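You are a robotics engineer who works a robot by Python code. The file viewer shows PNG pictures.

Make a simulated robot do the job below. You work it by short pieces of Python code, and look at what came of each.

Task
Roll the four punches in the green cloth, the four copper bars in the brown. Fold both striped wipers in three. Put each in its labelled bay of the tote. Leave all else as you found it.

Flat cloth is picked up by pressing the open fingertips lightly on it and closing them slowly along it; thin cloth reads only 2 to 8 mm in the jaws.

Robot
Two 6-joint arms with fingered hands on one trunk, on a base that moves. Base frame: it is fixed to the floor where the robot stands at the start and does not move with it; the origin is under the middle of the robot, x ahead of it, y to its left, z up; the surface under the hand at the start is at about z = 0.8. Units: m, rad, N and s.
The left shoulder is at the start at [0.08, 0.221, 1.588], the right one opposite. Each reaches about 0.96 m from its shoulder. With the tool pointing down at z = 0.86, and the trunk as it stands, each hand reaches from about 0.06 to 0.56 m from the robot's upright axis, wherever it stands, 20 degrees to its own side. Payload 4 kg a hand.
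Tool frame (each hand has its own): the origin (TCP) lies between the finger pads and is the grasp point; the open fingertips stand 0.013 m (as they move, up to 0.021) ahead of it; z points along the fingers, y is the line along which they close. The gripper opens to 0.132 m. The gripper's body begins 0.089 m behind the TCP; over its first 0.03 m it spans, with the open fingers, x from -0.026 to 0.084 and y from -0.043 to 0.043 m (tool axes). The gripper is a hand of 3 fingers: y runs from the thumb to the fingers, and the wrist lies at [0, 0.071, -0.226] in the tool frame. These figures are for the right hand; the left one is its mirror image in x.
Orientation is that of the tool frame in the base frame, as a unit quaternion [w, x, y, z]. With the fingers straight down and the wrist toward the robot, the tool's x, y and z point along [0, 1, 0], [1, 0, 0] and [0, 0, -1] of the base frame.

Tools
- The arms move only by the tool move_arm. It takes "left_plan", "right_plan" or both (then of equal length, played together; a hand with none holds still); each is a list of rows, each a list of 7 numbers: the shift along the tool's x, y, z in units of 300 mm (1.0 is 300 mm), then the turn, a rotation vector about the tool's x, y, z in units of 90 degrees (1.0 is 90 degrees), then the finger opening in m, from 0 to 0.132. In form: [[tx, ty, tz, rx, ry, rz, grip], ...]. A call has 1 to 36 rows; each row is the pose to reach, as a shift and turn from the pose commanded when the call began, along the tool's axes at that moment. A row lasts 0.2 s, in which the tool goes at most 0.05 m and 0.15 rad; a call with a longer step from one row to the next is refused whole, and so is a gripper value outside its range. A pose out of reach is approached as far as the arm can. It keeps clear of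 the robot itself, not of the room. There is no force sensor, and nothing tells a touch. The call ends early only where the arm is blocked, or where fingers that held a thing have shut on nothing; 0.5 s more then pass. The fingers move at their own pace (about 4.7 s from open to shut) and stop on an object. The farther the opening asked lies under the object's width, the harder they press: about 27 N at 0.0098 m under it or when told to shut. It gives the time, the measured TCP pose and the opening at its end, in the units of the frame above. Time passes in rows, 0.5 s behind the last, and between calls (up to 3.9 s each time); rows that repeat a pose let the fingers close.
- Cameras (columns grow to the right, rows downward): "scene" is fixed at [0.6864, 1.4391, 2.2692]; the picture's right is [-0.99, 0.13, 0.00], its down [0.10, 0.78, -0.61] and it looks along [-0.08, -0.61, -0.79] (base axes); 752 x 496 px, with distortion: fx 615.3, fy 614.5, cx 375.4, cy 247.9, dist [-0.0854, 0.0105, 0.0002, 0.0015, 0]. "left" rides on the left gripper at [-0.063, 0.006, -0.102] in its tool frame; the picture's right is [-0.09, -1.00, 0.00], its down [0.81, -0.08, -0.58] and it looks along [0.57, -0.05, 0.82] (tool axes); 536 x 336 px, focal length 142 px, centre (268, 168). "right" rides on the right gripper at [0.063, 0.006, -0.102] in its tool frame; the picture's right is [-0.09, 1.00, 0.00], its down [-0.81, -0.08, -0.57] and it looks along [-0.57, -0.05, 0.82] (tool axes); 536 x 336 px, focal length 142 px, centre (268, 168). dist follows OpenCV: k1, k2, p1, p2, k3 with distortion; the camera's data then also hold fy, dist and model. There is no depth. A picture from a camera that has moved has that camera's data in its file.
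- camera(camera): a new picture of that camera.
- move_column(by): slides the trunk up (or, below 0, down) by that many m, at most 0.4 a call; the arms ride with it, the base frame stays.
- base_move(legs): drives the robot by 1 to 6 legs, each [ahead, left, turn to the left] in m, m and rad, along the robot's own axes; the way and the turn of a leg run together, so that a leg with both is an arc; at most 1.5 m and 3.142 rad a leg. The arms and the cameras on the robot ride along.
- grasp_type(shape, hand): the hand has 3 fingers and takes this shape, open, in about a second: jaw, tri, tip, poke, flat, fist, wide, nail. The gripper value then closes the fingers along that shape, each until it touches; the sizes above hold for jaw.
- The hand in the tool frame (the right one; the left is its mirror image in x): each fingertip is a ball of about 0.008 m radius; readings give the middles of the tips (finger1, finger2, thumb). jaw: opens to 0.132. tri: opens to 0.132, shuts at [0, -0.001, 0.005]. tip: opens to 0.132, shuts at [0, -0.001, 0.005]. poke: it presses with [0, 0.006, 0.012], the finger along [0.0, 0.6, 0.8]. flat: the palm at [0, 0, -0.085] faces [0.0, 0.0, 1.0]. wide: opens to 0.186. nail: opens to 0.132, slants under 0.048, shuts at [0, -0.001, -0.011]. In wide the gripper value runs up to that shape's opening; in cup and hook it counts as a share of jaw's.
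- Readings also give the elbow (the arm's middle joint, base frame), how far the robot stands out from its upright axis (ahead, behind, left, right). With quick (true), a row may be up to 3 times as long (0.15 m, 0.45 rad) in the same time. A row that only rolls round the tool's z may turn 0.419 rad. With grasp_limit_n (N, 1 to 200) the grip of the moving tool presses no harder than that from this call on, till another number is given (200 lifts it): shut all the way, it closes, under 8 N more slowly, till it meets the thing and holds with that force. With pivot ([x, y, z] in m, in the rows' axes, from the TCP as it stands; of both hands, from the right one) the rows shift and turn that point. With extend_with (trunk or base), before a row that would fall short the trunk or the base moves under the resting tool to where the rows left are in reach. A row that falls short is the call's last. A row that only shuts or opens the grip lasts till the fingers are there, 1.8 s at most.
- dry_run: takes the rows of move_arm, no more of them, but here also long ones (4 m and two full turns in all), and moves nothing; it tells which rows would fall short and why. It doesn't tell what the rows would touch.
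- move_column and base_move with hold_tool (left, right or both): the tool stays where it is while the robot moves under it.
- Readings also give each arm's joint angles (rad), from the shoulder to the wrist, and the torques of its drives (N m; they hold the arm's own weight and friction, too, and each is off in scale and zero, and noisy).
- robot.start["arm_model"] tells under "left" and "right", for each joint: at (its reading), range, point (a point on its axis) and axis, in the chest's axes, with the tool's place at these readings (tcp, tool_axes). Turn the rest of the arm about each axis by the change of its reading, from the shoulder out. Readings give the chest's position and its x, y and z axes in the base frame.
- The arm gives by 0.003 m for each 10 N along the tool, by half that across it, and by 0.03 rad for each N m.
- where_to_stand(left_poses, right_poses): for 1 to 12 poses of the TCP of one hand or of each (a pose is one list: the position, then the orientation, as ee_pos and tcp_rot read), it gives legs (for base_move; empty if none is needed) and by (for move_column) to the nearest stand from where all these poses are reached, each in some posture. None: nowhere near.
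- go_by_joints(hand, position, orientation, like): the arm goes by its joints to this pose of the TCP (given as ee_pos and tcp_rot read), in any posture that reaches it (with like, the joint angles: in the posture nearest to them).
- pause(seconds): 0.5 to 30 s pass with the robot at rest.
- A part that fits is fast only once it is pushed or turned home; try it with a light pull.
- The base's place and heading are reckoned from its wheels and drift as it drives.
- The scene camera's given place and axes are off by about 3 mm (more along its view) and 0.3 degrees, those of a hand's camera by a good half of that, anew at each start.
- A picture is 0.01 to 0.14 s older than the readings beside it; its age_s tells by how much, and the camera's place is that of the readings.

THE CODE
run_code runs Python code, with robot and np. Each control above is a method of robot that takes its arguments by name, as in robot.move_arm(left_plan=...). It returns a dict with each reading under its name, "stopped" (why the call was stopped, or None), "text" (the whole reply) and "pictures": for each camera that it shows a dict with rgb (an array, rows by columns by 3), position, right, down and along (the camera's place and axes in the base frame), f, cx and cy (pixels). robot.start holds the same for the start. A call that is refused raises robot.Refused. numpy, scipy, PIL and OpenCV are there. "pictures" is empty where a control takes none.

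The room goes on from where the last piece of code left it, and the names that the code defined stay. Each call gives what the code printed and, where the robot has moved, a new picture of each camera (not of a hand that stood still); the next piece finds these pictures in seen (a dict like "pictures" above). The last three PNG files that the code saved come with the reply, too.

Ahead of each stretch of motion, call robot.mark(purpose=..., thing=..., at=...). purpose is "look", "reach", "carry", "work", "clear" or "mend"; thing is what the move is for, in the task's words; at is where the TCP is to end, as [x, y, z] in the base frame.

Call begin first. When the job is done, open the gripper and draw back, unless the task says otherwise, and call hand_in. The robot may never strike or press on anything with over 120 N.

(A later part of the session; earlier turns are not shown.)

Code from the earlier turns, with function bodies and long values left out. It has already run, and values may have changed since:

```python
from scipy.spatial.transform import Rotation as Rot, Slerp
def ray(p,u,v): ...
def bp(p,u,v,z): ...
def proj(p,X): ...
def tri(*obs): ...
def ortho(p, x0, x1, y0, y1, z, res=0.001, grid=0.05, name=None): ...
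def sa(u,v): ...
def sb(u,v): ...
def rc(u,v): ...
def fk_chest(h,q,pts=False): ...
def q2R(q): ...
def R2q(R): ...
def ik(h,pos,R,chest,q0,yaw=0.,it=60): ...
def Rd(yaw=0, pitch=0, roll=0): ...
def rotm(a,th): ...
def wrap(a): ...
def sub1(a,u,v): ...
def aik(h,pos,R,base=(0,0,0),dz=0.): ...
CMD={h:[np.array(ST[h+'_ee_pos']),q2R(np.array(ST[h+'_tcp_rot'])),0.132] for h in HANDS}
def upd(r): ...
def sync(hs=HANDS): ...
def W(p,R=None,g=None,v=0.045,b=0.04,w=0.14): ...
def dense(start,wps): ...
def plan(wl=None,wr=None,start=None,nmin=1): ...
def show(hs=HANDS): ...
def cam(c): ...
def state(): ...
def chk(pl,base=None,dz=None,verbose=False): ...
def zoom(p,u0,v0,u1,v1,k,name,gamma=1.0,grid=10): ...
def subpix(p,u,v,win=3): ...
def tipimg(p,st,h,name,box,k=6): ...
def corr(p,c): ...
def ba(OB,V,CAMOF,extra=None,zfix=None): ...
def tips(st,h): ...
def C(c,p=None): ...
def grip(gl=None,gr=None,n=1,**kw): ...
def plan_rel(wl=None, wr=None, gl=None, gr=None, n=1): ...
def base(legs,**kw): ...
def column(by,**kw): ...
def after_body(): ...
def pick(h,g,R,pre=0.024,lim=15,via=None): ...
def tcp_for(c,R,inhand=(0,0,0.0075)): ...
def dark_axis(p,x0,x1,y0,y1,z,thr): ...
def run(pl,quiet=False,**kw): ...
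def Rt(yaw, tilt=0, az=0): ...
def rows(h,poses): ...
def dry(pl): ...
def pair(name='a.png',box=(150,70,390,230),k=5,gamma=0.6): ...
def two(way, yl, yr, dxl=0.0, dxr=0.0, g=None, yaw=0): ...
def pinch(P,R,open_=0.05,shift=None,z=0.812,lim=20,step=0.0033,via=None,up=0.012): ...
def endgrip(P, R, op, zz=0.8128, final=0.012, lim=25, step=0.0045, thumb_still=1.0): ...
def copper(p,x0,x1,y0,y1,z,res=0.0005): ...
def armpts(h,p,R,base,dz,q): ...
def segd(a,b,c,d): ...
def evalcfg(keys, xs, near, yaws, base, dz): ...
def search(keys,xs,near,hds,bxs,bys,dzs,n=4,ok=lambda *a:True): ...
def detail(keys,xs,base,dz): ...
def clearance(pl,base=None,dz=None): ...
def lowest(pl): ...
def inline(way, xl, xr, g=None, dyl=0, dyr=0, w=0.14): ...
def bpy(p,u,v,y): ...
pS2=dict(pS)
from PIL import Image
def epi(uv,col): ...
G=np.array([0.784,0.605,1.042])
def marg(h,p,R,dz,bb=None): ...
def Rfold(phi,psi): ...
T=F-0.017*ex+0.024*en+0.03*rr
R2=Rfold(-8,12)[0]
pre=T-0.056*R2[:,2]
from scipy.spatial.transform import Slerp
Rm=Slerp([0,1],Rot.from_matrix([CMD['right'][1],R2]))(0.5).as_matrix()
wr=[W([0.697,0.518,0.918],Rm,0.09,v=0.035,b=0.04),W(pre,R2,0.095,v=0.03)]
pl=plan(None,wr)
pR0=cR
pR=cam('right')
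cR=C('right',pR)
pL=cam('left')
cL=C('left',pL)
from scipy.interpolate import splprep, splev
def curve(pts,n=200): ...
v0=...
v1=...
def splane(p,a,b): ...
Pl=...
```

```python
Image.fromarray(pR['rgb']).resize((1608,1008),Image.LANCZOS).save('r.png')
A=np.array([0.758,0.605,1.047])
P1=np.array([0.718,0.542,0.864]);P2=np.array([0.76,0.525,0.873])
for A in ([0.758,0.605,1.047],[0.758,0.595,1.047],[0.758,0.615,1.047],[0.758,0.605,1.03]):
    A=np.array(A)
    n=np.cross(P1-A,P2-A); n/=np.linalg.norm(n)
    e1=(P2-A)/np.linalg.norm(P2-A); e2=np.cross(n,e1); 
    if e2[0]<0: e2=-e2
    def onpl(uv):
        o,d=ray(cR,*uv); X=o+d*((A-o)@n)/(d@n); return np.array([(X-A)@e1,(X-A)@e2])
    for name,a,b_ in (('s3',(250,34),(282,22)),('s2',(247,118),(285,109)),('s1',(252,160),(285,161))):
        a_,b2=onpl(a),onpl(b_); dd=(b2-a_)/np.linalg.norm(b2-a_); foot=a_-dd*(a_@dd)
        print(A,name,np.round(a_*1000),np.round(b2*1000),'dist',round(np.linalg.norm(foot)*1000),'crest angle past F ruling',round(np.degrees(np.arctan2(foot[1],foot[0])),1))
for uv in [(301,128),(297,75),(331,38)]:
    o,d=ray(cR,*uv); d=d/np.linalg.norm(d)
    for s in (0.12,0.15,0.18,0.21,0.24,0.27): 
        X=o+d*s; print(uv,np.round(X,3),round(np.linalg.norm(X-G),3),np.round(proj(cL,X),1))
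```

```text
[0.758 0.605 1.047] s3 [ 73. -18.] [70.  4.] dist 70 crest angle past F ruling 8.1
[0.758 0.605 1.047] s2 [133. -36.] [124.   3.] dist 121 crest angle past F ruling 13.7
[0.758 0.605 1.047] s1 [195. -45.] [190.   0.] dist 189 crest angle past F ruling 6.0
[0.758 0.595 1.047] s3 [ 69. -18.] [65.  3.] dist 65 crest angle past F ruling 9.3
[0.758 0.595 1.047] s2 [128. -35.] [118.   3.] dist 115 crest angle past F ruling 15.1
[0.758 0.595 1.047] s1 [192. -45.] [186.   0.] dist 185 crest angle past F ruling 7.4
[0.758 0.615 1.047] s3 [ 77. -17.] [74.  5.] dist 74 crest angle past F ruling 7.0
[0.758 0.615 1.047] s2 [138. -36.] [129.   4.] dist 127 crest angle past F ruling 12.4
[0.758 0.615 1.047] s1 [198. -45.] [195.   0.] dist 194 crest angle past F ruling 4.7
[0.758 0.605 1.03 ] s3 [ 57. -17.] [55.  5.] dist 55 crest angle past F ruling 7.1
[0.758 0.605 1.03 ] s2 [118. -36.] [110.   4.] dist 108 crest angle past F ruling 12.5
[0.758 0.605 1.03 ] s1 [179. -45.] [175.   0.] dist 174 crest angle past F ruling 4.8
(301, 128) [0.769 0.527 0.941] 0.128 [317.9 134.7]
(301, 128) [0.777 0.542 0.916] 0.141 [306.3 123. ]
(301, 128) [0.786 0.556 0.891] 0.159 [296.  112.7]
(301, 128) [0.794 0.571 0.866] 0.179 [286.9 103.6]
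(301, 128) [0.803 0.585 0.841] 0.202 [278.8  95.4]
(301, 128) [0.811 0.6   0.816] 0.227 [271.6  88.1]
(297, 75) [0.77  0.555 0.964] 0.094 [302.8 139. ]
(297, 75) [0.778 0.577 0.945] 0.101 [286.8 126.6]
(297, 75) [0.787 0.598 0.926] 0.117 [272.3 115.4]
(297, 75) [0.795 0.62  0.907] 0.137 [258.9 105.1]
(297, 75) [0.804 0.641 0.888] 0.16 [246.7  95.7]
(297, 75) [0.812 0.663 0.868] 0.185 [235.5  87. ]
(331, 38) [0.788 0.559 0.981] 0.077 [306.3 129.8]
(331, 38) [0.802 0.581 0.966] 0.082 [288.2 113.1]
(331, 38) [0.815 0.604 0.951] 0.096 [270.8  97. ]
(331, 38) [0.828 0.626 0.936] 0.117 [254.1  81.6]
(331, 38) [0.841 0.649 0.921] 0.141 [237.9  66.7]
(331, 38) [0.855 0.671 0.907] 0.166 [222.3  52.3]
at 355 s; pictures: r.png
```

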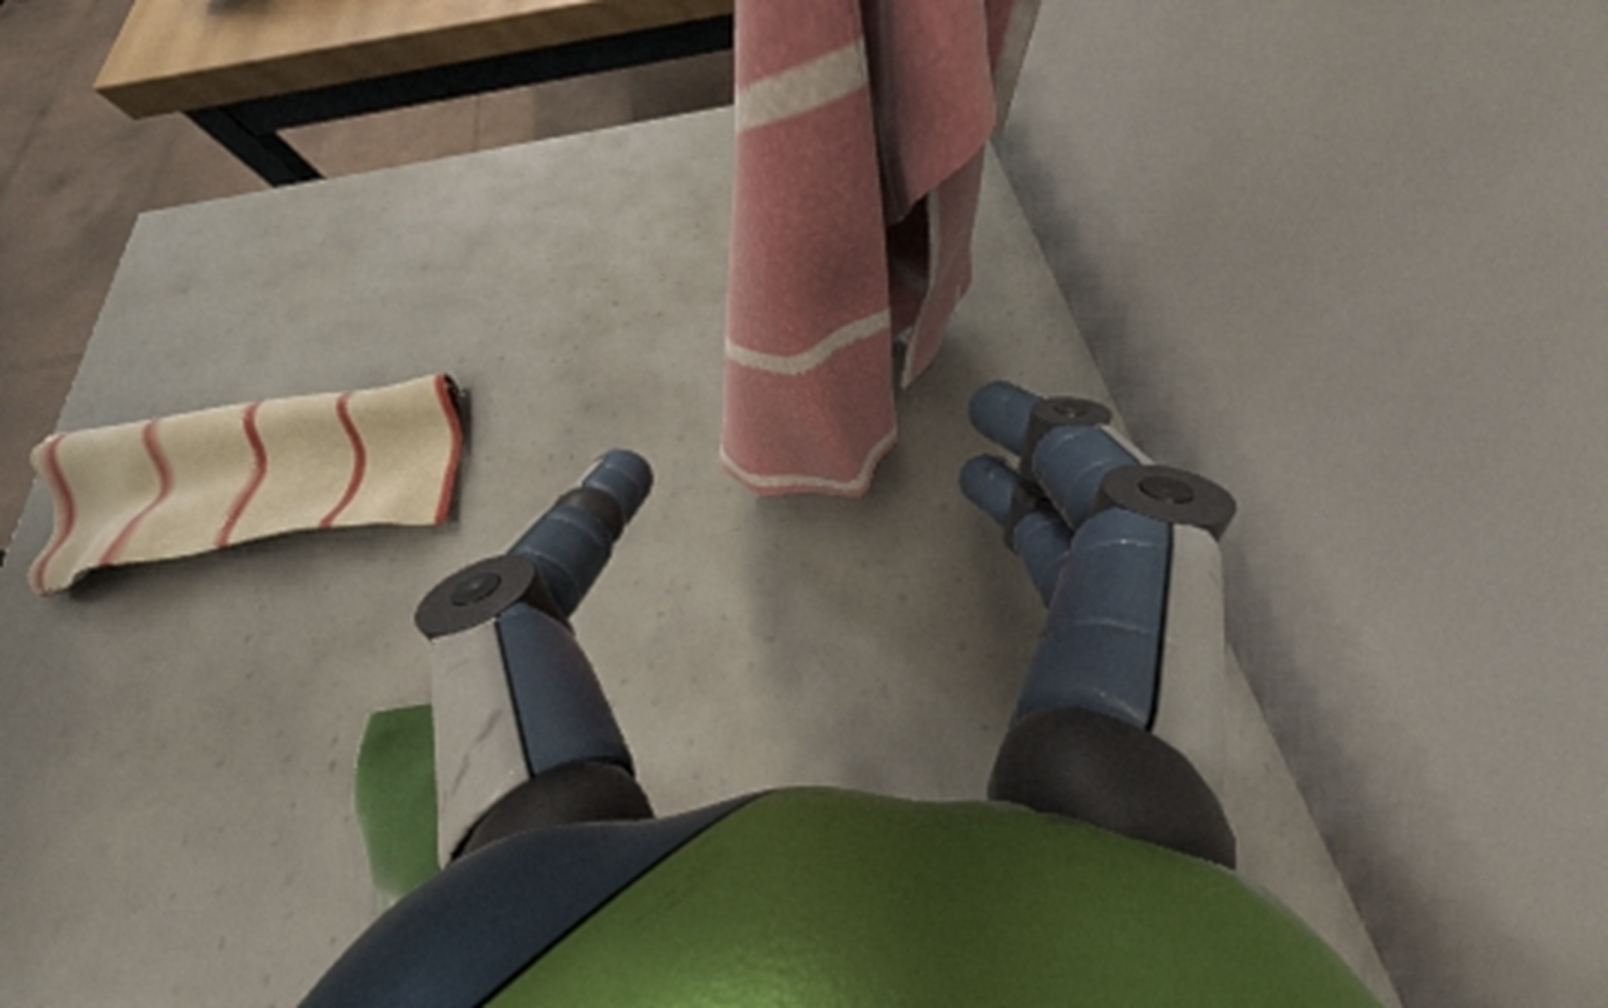

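```python
print(tri((cR,297,143.5),(cL,302,119)),tri((cR,291,150),(cL,304,120.5)),tri((cR,286,161),(cL,309,125)),tri((cR,301,128),(cL,277,93)),tri((cR,297,75),(cL,286,124)))
for pos in ([0.784,0.605,1.045],[0.784,0.605,1.075],[0.75,0.605,1.10]):
  for yaw in (90,75,60,45,30):
    best=[]
    for tilt in (0,10,20,30,40):
        m=[(marg('left',pos,Rt(yaw,tilt,az),-0.07) or (-9,))[0] for az in (0,20,40)]
        best.append((tilt,[float(v) for v in m]))
    print(pos,yaw,best)
```

```text
(array([0.7762, 0.5413, 0.8856]), [0.0017, 0.0017]) (array([0.7704, 0.5363, 0.8785]), [0.0003, 0.0003]) (array([0.7619, 0.5242, 0.8759]), [0.0007, 0.0007]) (array([0.8052, 0.5893, 0.8344]), [0.0003, 0.0003]) (array([0.7799, 0.5787, 0.9424]), [0.0011, 0.0011])
[0.784, 0.605, 1.045] 90 [(0, [0.2, 0.2, 0.2]), (10, [0.31, 0.29, 0.26]), (20, [0.46, 0.42, 0.35]), (30, [0.53, 0.54, 0.45]), (40, [0.5, 0.51, 0.57])]
[0.784, 0.605, 1.045] 75 [(0, [0.05, 0.05, 0.05]), (10, [0.15, 0.13, 0.11]), (20, [0.28, 0.25, 0.18]), (30, [0.44, 0.39, 0.27]), (40, [0.51, 0.53, 0.38])]
[0.784, 0.605, 1.045] 60 [(0, [-0.1, -0.1, -0.1]), (10, [-0.0, -0.02, -0.05]), (20, [0.12, 0.08, 0.02]), (30, [0.27, 0.21, 0.11]), (40, [0.45, 0.38, 0.21])]
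[0.784, 0.605, 1.045] 45 [(0, [-0.24, -0.24, -0.24]), (10, [-0.15, -0.17, -0.19]), (20, [-0.04, -0.07, -0.13]), (30, [0.11, 0.06, -0.04]), (40, [0.29, 0.21, 0.05])]
[0.784, 0.605, 1.045] 30 [(0, [-0.36, -0.36, -0.36]), (10, [-0.28, -0.29, -0.32]), (20, [-0.17, -0.2, -0.26]), (30, [-0.02, -0.08, -0.18]), (40, [0.16, 0.07, -0.08])]
[0.784, 0.605, 1.075] 90 [(0, [0.14, 0.14, 0.14]), (10, [0.25, 0.22, 0.19]), (20, [0.39, 0.34, 0.27]), (30, [0.47, 0.48, 0.36]), (40, [0.43, 0.44, 0.48])]
[0.784, 0.605, 1.075] 75 [(0, [-0.01, -0.01, -0.01]), (10, [0.09, 0.07, 0.04]), (20, [0.21, 0.17, 0.1]), (30, [0.37, 0.31, 0.19]), (40, [0.44, 0.46, 0.3])]
[0.784, 0.605, 1.075] 60 [(0, [-0.15, -0.15, -0.15]), (10, [-0.07, -0.08, -0.11]), (20, [0.05, 0.01, -0.05]), (30, [0.19, 0.13, 0.03]), (40, [0.37, 0.29, 0.13])]
[0.784, 0.605, 1.075] 45 [(0, [-0.29, -0.29, -0.29]), (10, [-0.21, -0.23, -0.26]), (20, [-0.11, -0.14, -0.2]), (30, [0.03, -0.03, -0.13]), (40, [0.21, 0.12, -0.03])]
[0.784, 0.605, 1.075] 30 [(0, [-0.42, -0.42, -0.42]), (10, [-0.35, -0.36, -0.39]), (20, [-0.24, -0.28, -0.33]), (30, [-0.1, -0.16, -0.26]), (40, [0.07, -0.02, -0.17])]
[0.75, 0.605, 1.1] 90 [(0, [0.07, 0.07, 0.07]), (10, [0.18, 0.15, 0.11]), (20, [0.32, 0.27, 0.19]), (30, [0.33, 0.34, 0.28]), (40, [0.29, 0.31, 0.39])]
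[0.75, 0.605, 1.1] 75 [(0, [-0.07, -0.07, -0.07]), (10, [0.02, -0.0, -0.04]), (20, [0.15, 0.1, 0.02]), (30, [0.31, 0.23, 0.11]), (40, [0.31, 0.33, 0.21])]
[0.75, 0.605, 1.1] 60 [(0, [-0.22, -0.22, -0.22]), (10, [-0.14, -0.16, -0.19]), (20, [-0.02, -0.07, -0.14]), (30, [0.13, 0.05, -0.06]), (40, [0.31, 0.21, 0.03])]
[0.75, 0.605, 1.1] 45 [(0, [-0.36, -0.36, -0.36]), (10, [-0.29, -0.31, -0.33]), (20, [-0.18, -0.22, -0.29]), (30, [-0.04, -0.11, -0.22]), (40, [0.14, 0.04, -0.13])]
[0.75, 0.605, 1.1] 30 [(0, [-0.5, -0.5, -0.5]), (10, [-0.42, -0.44, -0.47]), (20, [-0.32, -0.36, -0.42]), (30, [-0.18, -0.25, -0.35]), (40, [-0.0, -0.11, -0.27])]
at 355 s; pictures: none, as the robot has not moved
```

```python
robot.mark(purpose='mend',thing='pink striped wiper',at=[0.784,0.605,1.11])
cR1=cR; cL1=cL
column(0.065)
pR=cam('right'); cR=C('right',pR); pL=cam('left'); cL=C('left',pL); pS=cam('scene'); pS3=dict(pS2); pS3['rgb']=pS['rgb']
zoom(pR,190,0,370,200,5,'r.png',gamma=0.75)
zoom(pL,220,40,350,200,6,'l.png',gamma=0.6)
zoom(pS,250,260,360,370,9,'s.png',gamma=0.8)
```

```text
stopped None
left pos [0.7835, 0.6051, 1.109] err mm [0. 0. 0.] rot err [0. 0. 0.] grip 0.0075 q [-0.133, 0.246, 0.0, 1.754, 0.714, -1.813, 1.948] tips [[-0.0115, 0.0079, 0.003], [0.012, 0.0069, 0.0034], [0.0001, -0.0061, 0.0003]] tq [0.14, 13.09, -0.76, 6.27, 0.5, 0.09, 0.09]
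right pos [0.74, 0.515, 0.9904] err mm [0. 0. 0.] rot err [0. 0. 0.] grip 0.0951 q [-0.075, 0.218, 0.0, 1.185, 0.918, -1.974, -0.031] tips [[0.0125, 0.0549, 0.0063], [-0.0124, 0.0546, 0.0061], [0.0005, -0.0559, 0.0036]] tq [1.49, 11.82, -2.97, 6.02, 0.43, -0.52, -0.26]
t 356.2 base [0.2499, 0.5162, -0.001] chest [0.2534, 0.5154, 1.5828] stopped None
at 356 s; pictures: scene, right, left, r.png, l.png, s.png
```

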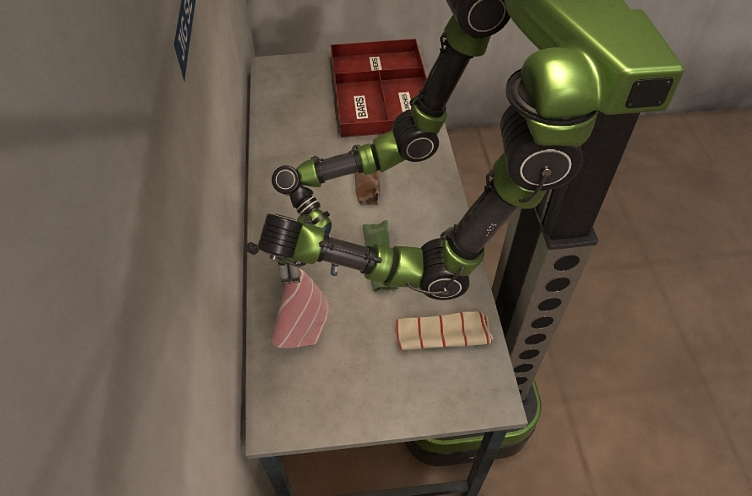

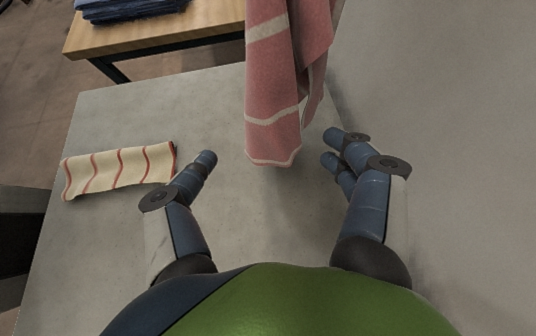

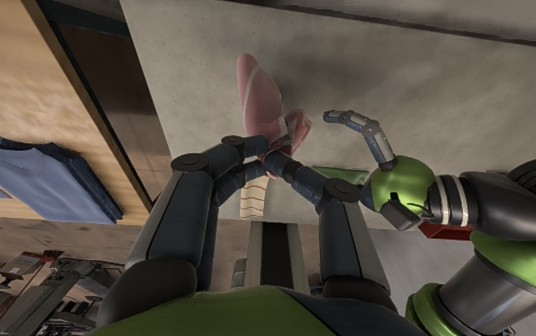

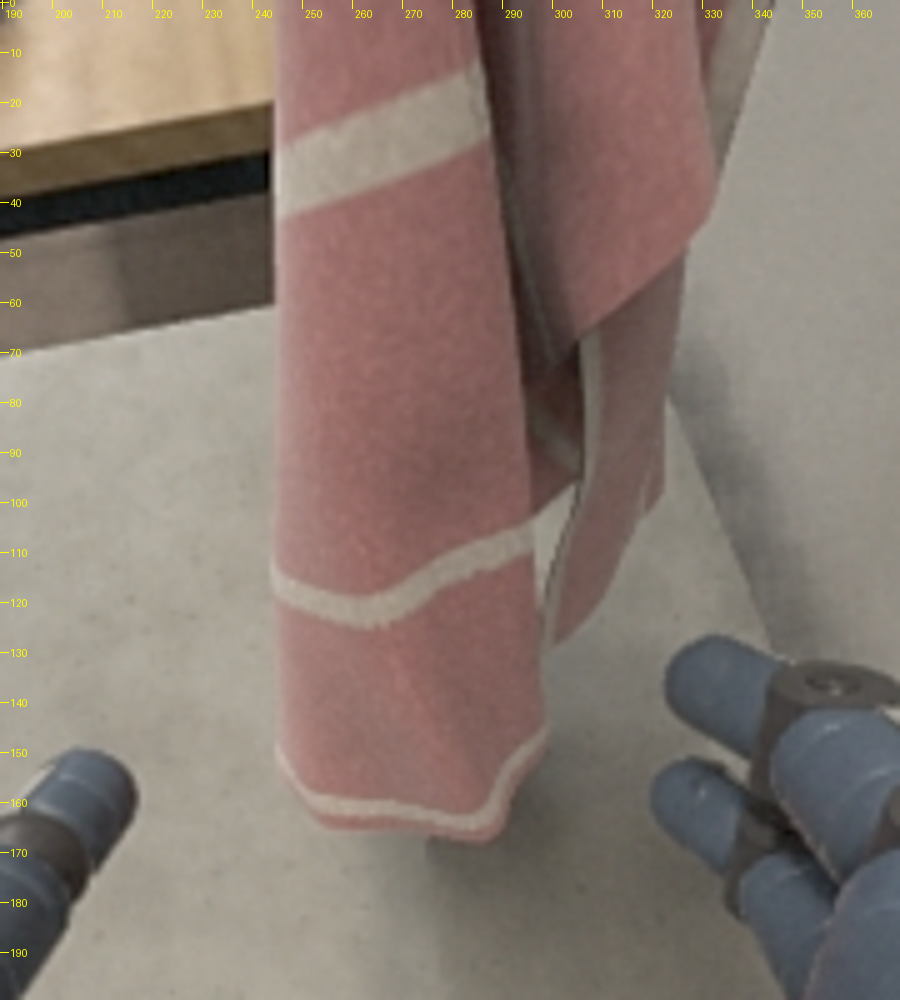

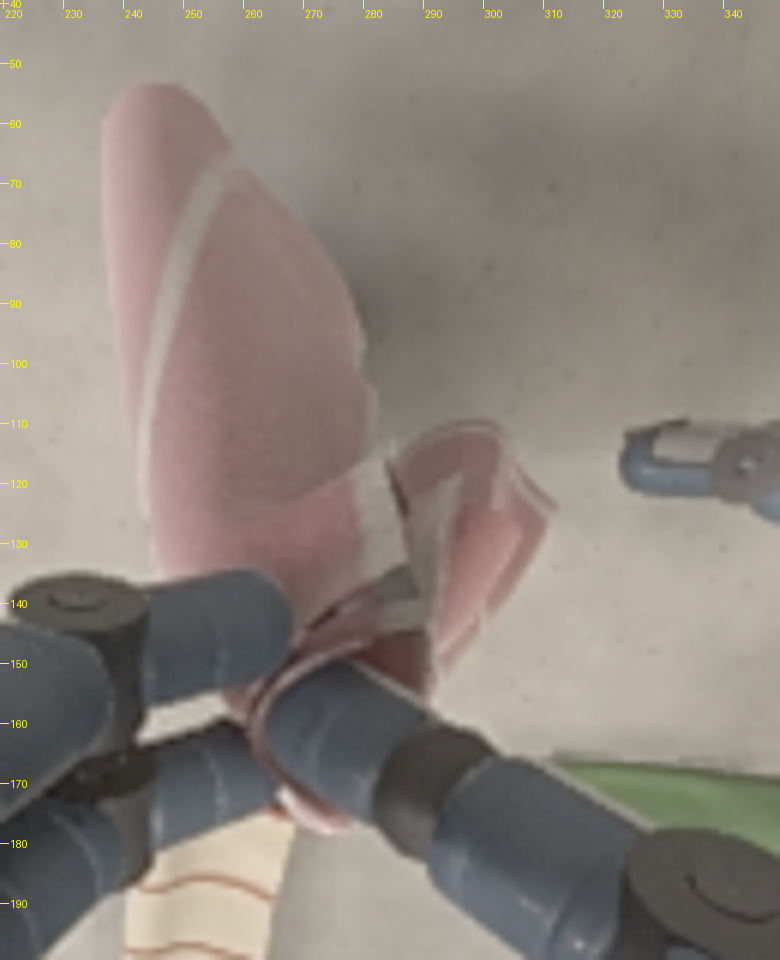

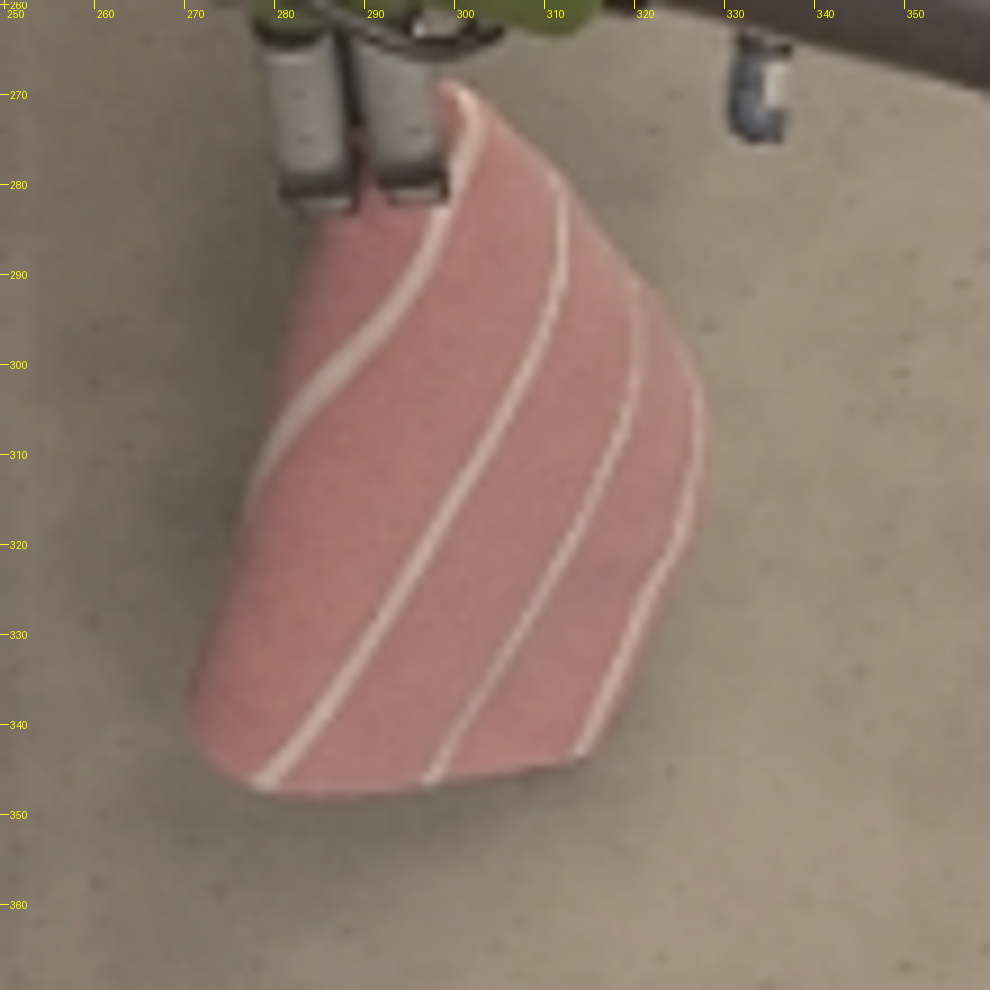

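```python
zoom(pR,255,140,310,185,16,'r.png',gamma=0.6,grid=5)
cR2=cR; cL2=cL; pSb=pS3
print(state())
for yaw,tilt in ((45,28),(40,32),(35,36)):
    RL=Rt(yaw,tilt,0)
    pl=plan([W([0.790,0.600,1.128],RL,None,v=0.02,w=0.09)],None); chk(pl); _=clearance(pl)
```

```text
((0.25170000000000003, 0.5173, 0.001), np.float64(-0.0045999999999999375))
left N 12 min margin 0.04 at 11 max joint step 0.08 end q [-0.22  0.14  0.    1.94  0.51 -1.96  1.11]
arm-arm clearance min 0.052 at 5
left N 13 min margin 0.06 at 12 max joint step 0.08 end q [-0.24  0.11  0.    1.97  0.45 -1.95  1.01]
arm-arm clearance min 0.051 at 6
left N 14 min margin 0.07 at 10 max joint step 0.09 end q [-0.26  0.08  0.    2.    0.38 -1.93  0.91]
arm-arm clearance min 0.050 at 6
at 356 s; pictures: r.png
```

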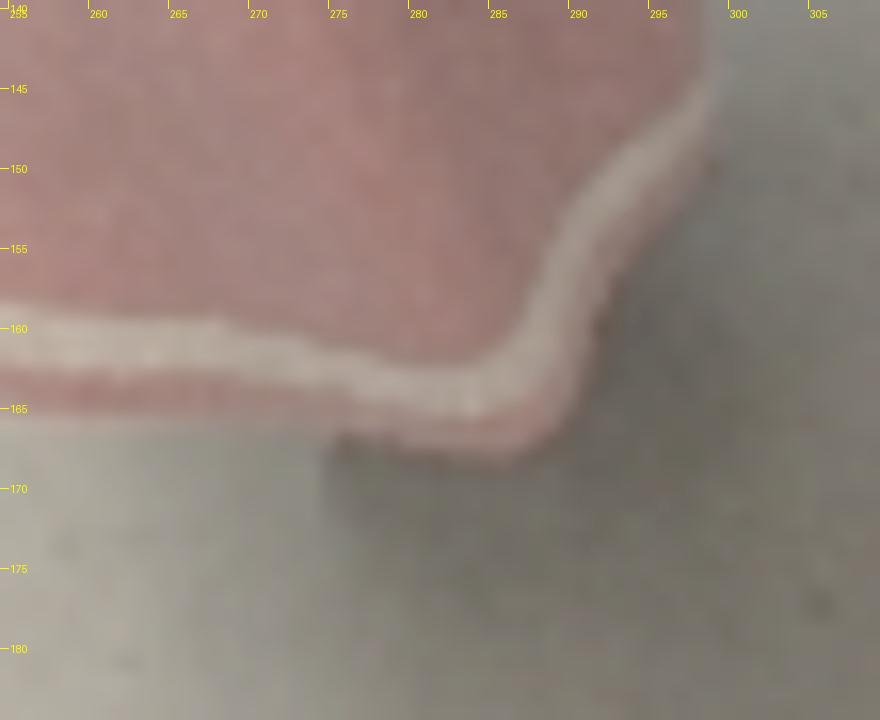

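```python
RL=Rt(40,32,0)
pl=plan([W([0.790,0.600,1.128],RL,None,v=0.02,w=0.09)],None)
assert dry(pl)
robot.mark(purpose='mend',thing='pink striped wiper',at=[0.79,0.60,1.128])
run(pl)
pR=cam('right'); cR=C('right',pR); pL=cam('left'); cL=C('left',pL); pS=cam('scene'); pS3=dict(pS2); pS3['rgb']=pS['rgb']
zoom(pR,170,0,370,200,5,'r.png',gamma=0.75)
zoom(pL,170,60,370,260,5,'l.png',gamma=0.6)
zoom(pS,250,250,360,370,8,'s.png',gamma=0.8)
```

```text
dry 13 ['every row is in reach']
rows 13
left pos [0.7904, 0.5996, 1.1285] err mm [ 0.4 -0.4  0.5] rot err [0.2 0.1 0.2] grip 0.0075 q [-0.236, 0.11, 0.0, 1.976, 0.447, -1.955, 1.011] tips [[-0.0115, 0.0079, 0.003], [0.012, 0.0069, 0.0034], [-0.0004, -0.0052, 0.0]] tq [-0.1, 10.85, -0.72, 6.18, 0.12, 0.13, 0.04]
t 363.5 base [0.2499, 0.5162, -0.001] chest [0.253, 0.5153, 1.5827] stopped None
at 364 s; pictures: scene, left, r.png, l.png, s.png
```

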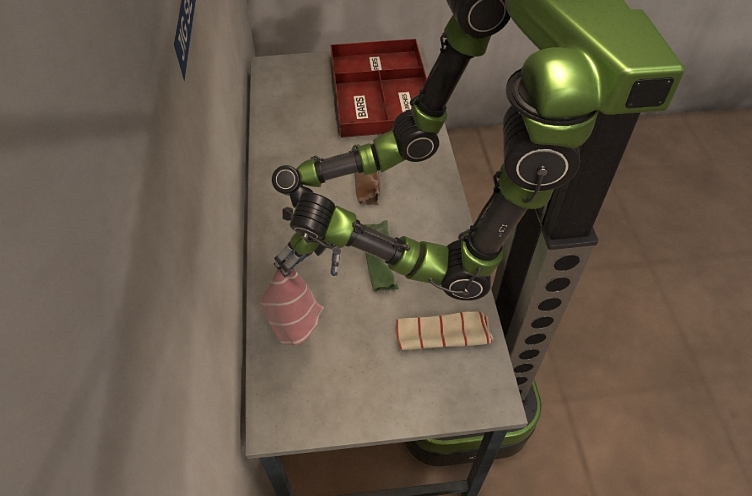

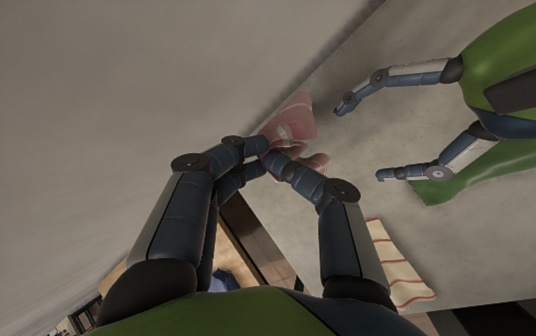

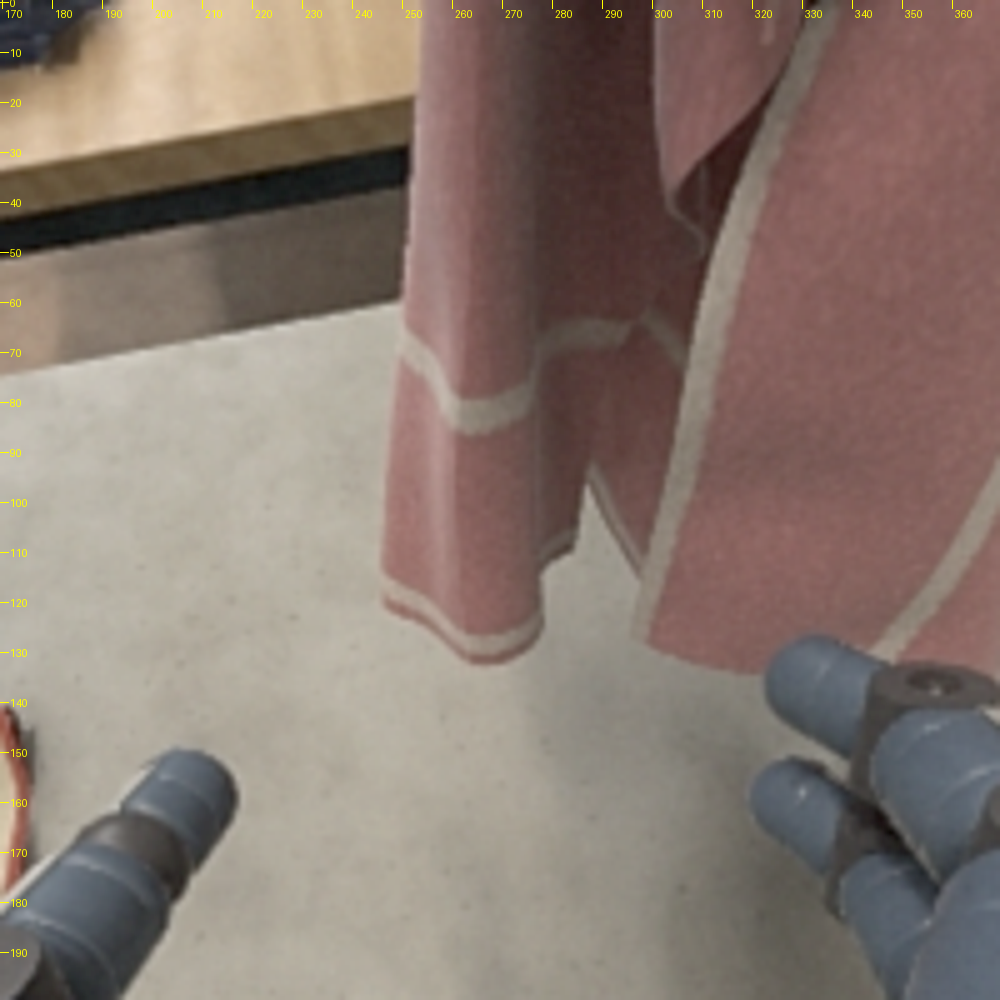

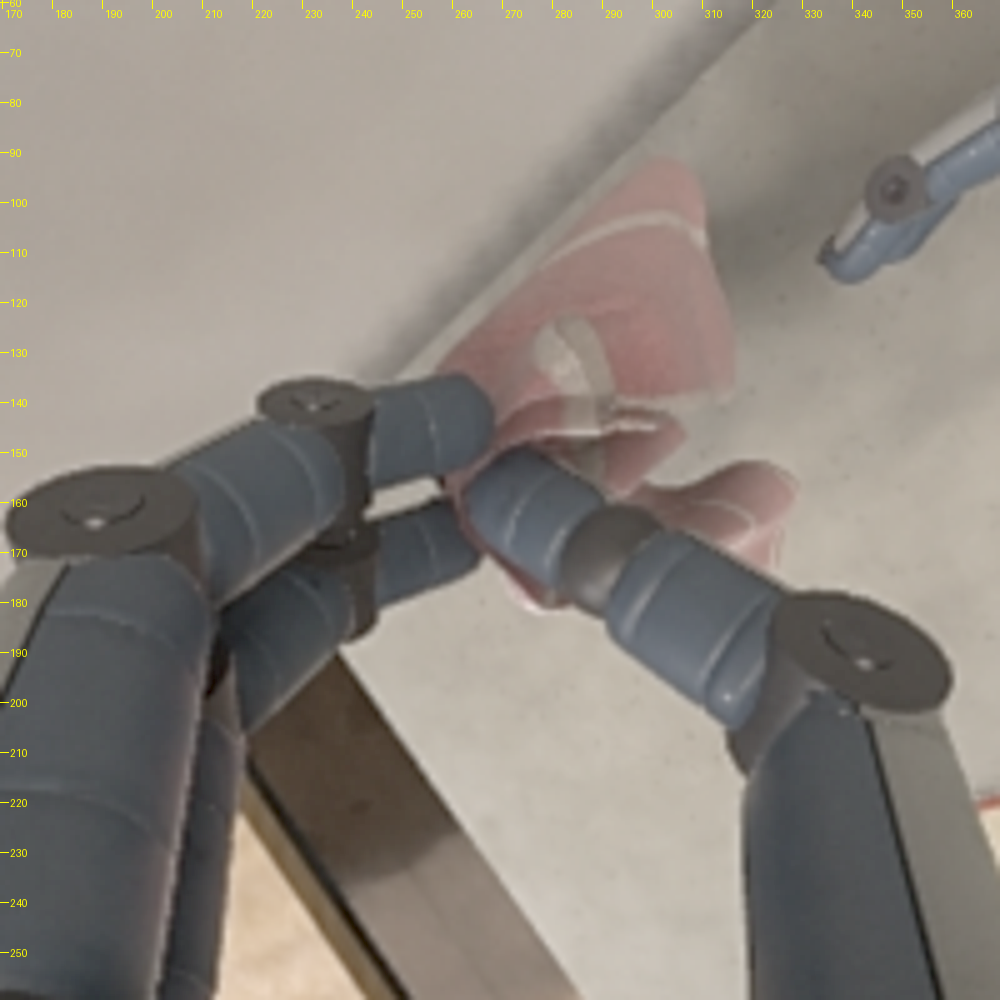

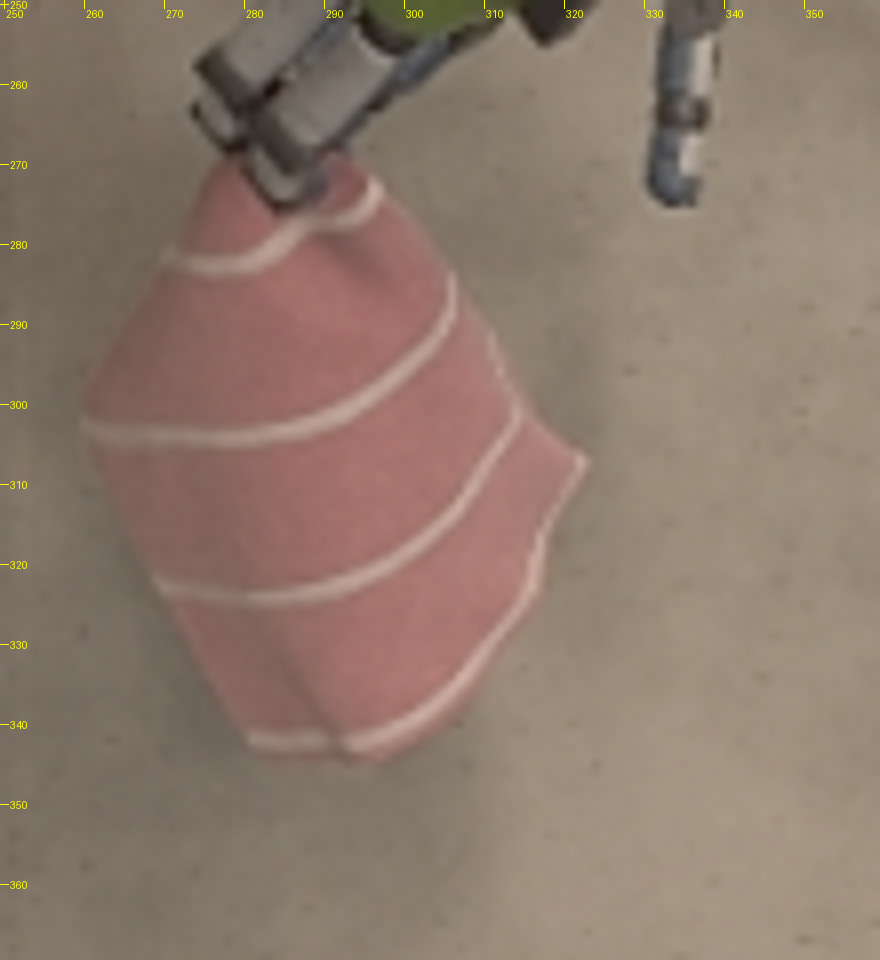

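```python
pRa=pR
pR=cam('right'); cR=C('right',pR); pL=cam('left'); cL=C('left',pL); pS=cam('scene'); pS3=dict(pS2); pS3['rgb']=pS['rgb']
print(np.abs(pR['rgb'].astype(float)-pRa['rgb']).mean())
zoom(pR,235,40,315,140,11,'r.png',gamma=0.6,grid=5)
zoom(pL,280,130,340,185,16,'l.png',gamma=0.9,grid=5)
zoom(pS,295,275,335,335,16,'s.png',gamma=0.8,grid=5)
G=np.array([0.790,0.600,1.126])
for uv in [(285,109),(278,124),(268,131),(255,122),(246,119),(287,93),(268,82),(296,66)]:
    o,d=ray(cR,*uv); d=d/np.linalg.norm(d)
    for s in (0.15,0.18,0.21,0.24,0.27): 
        X=o+d*s; print(uv,np.round(X,3),round(np.linalg.norm(X-G),3),np.round(proj(cL,X),1),np.round(proj(pS3,X),1))
```

```text
13.10474228559583
(285, 109) [0.766 0.561 0.99 ] 0.144 [326.7 145.1] [302.5 285.6]
(285, 109) [0.771 0.579 0.967] 0.162 [315.6 148.5] [301.4 297. ]
(285, 109) [0.777 0.597 0.944] 0.183 [306.8 151.1] [300.3 308.2]
(285, 109) [0.783 0.615 0.921] 0.206 [299.6 153.3] [299.2 319.3]
(285, 109) [0.789 0.634 0.897] 0.231 [293.7 155.1] [298.2 330.3]
(278, 124) [0.757 0.551 0.981] 0.156 [335.1 145.6] [306.1 284.2]
(278, 124) [0.761 0.568 0.956] 0.175 [324.8 148.9] [305.7 295.1]
(278, 124) [0.765 0.584 0.932] 0.197 [316.5 151.5] [305.3 305.9]
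(278, 124) [0.769 0.601 0.907] 0.22 [309.8 153.7] [304.9 316.5]
(278, 124) [0.773 0.617 0.882] 0.245 [304.2 155.5] [304.6 327.1]
(268, 131) [0.746 0.548 0.978] 0.163 [341.2 149.6] [310.5 283.4]
(268, 131) [0.748 0.564 0.952] 0.182 [331.3 153.1] [310.9 294.2]
(268, 131) [0.75  0.579 0.927] 0.204 [323.4 155.9] [311.4 304.7]
(268, 131) [0.751 0.595 0.901] 0.228 [317.  158.2] [311.8 315.2]
(268, 131) [0.753 0.611 0.876] 0.253 [311.7 160.1] [312.3 325.5]
(255, 122) [0.735 0.557 0.984] 0.159 [340.6 158.9] [314.9 284.7]
(255, 122) [0.734 0.575 0.959] 0.178 [330.5 163.1] [316.2 295.8]
(255, 122) [0.734 0.592 0.935] 0.199 [322.5 166.4] [317.5 306.7]
(255, 122) [0.734 0.61  0.911] 0.223 [315.9 169.1] [318.8 317.5]
(255, 122) [0.733 0.628 0.886] 0.248 [310.5 171.4] [320.1 328.2]
(246, 119) [0.726 0.561 0.986] 0.158 [342.  164.5] [318.1 284.8]
(246, 119) [0.725 0.579 0.963] 0.177 [331.9 169. ] [320.  295.9]
(246, 119) [0.723 0.597 0.939] 0.199 [323.9 172.7] [322.  306.9]
(246, 119) [0.721 0.615 0.915] 0.222 [317.4 175.6] [323.9 317.8]
(246, 119) [0.719 0.634 0.891] 0.247 [311.9 178.1] [325.8 328.6]
(287, 93) [0.769 0.57  0.999] 0.132 [319.9 147.5] [300.9 286.9]
(287, 93) [0.776 0.59  0.978] 0.149 [308.1 151. ] [299.5 298.5]
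(287, 93) [0.782 0.611 0.957] 0.17 [298.8 153.9] [298.1 310.1]
(287, 93) [0.789 0.631 0.935] 0.193 [291.1 156.2] [296.7 321.7]
(287, 93) [0.795 0.651 0.914] 0.218 [284.8 158.1] [295.4 333.1]
(268, 82) [0.753 0.58  1.005] 0.127 [320.4 159.8] [307.2 288.1]
(268, 82) [0.757 0.602 0.986] 0.144 [308.5 164.2] [307.  300.1]
(268, 82) [0.76  0.625 0.966] 0.165 [299.  167.8] [306.9 312.1]
(268, 82) [0.764 0.647 0.946] 0.188 [291.3 170.7] [306.7 324. ]
(268, 82) [0.767 0.669 0.926] 0.213 [284.8 173.1] [306.5 335.9]
(296, 66) [0.778 0.581 1.015] 0.114 [309.2 147.9] [296.8 287.4]
(296, 66) [0.787 0.604 0.996] 0.13 [296.2 151.6] [294.6 299.4]
(296, 66) [0.795 0.626 0.978] 0.15 [285.8 154.6] [292.3 311.4]
(296, 66) [0.803 0.649 0.96 ] 0.173 [277.3 157.1] [290.1 323.3]
(296, 66) [0.812 0.671 0.942] 0.198 [270.2 159.1] [287.9 335.2]
at 368 s; pictures: r.png, l.png, s.png
```

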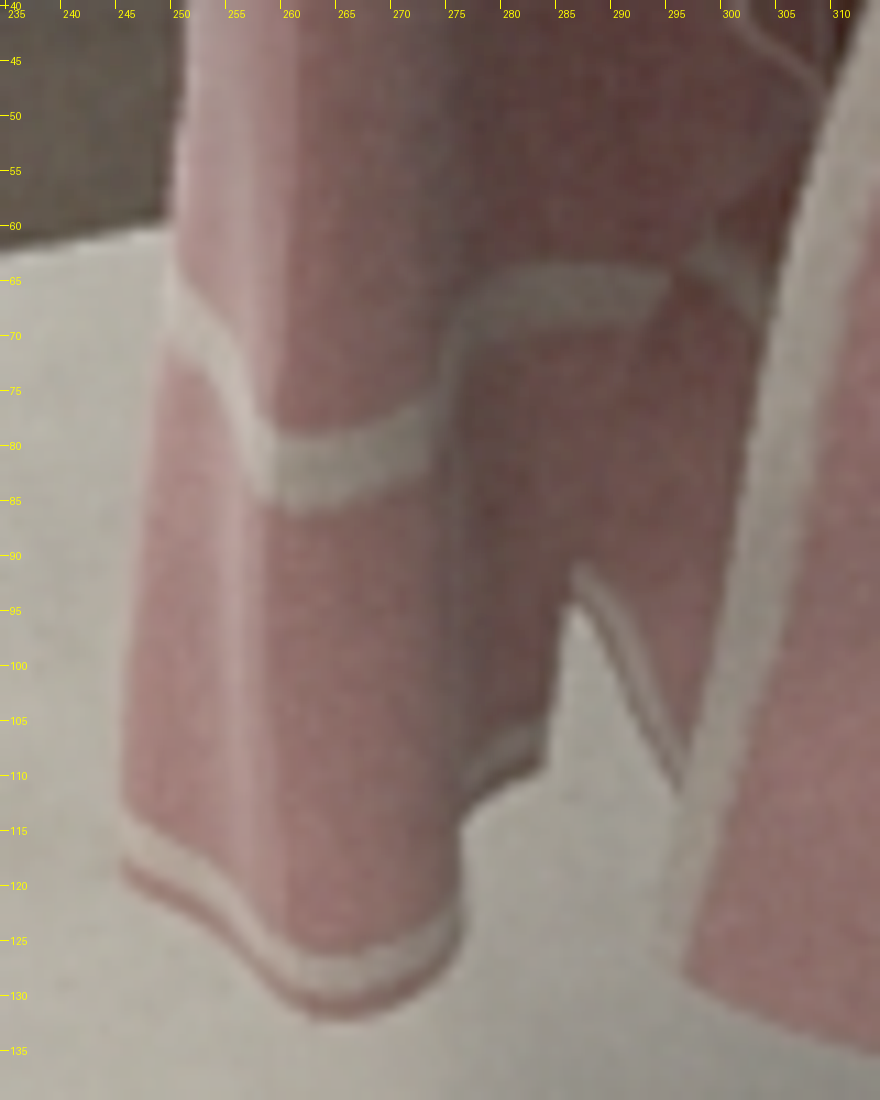

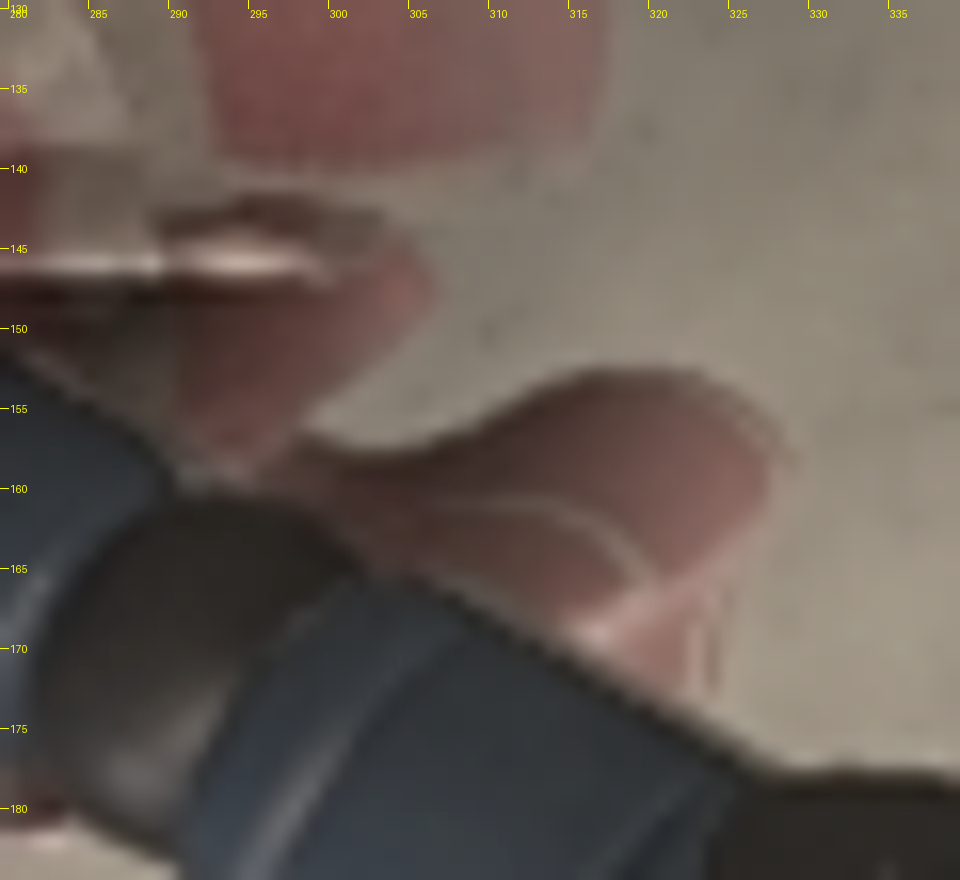

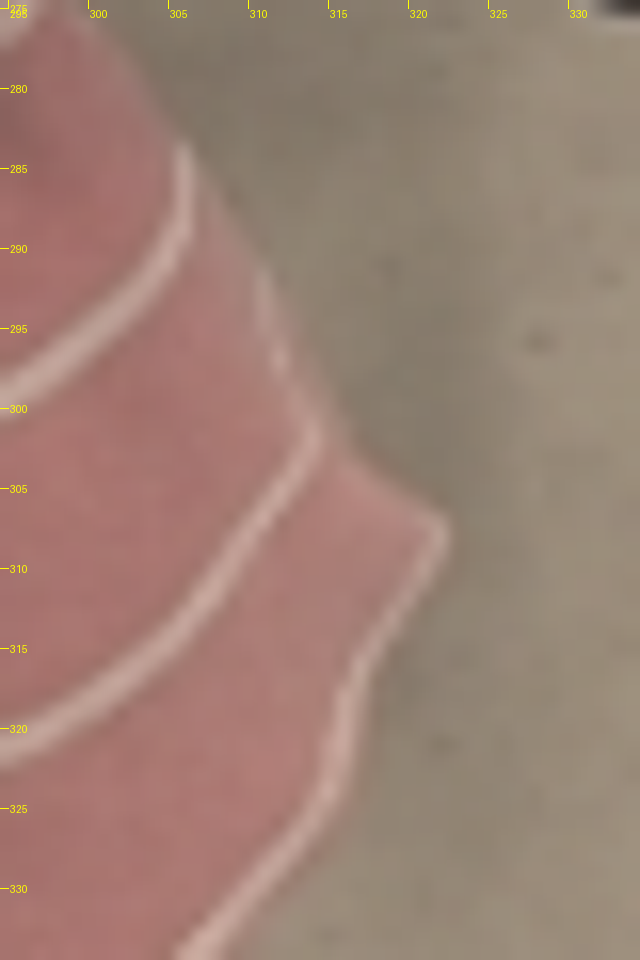

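```python
cR3=cR; cL3=cL; pSc=pS3
for a,b_ in [((245.5,119),(324,173)),((255,125),(325,165)),((262,132),(328,158.5)),((272,130),(322,153)),((276,123),(316,152.5)),((276,114),(305,157)),((284,109),(298,156)),((268,81),(313,162)),((259,82),(320,166))]:
    X,e=tri((cR,*a),(cL,*b_)); print(a,np.round(X,3),e)
R3=Rt(-70,60,20); T3=np.array([0.7455,0.6035,0.968]); pre=T3-0.048*R3[:,2]
Rm=Slerp([0,1],Rot.from_matrix([CMD['right'][1],R3]))(0.5).as_matrix()
wr=[W([0.707,0.54,0.992],Rm,0.085,v=0.035,b=0.04),W(pre,R3,0.075,v=0.03)]
pl=plan(None,wr); chk(pl); _=clearance(pl); print(pre)
pl2=plan(None,wr+[W(T3,R3,0.075)]); chk(pl2); _=clearance(pl2)
if dry(pl):
    robot.mark(purpose='mend',thing='pink striped wiper',at=[float(v) for v in pre])
    run(pl)
    pR=cam('right'); cR=C('right',pR)
    zoom(pR,190,10,350,190,6,'r.png',gamma=0.7)
```

```text
(245.5, 119) [0.722 0.597 0.939] [0.0, 0.0]
(255, 125) [0.733 0.587 0.936] [0.0003, 0.0003]
(262, 132) [0.741 0.575 0.934] [0.0001, 0.0001]
(272, 130) [0.756 0.578 0.929] [0.0005, 0.0005]
(276, 123) [0.763 0.586 0.931] [0.0007, 0.0007]
(276, 114) [0.769 0.612 0.917] [0.0007, 0.0007]
(284, 109) [0.782 0.623 0.912] [0.0016, 0.0016]
(268, 81) [0.756 0.593 0.995] [0.0005, 0.0005]
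(259, 82) [0.746 0.587 1.002] [0.0002, 0.0002]
right N 10 min margin 0.07 at 0 max joint step 0.24 end q [-0.64 -0.26  0.    1.63  1.11 -0.5   0.67]
arm-arm clearance min 0.048 at 7
[0.7064 0.5893 0.992 ]
right N 11 min margin 0.07 at 0 max joint step 0.24 end q [-0.6  -0.13  0.    1.44  1.23 -0.51  0.52]
arm-arm clearance min 0.031 at 10
dry 10 ['every row is in reach']
rows 10
right pos [0.7055, 0.5884, 0.9927] err mm [-0.9 -0.9  0.7] rot err [-0.1  0.2  0.1] grip 0.0753 q [-0.641, -0.258, 0.0, 1.634, 1.098, -0.501, 0.684] tips [[0.0116, 0.0462, 0.0049], [-0.0124, 0.0457, 0.005], [0.0001, -0.0457, 0.0036]] tq [0.83, 5.01, -3.22, 6.76, -0.23, 0.31, -0.28]
t 370.2 base [0.2499, 0.5161, -0.001] chest [0.2519, 0.5154, 1.5827] stopped None
at 370 s; pictures: scene, right, r.png
```

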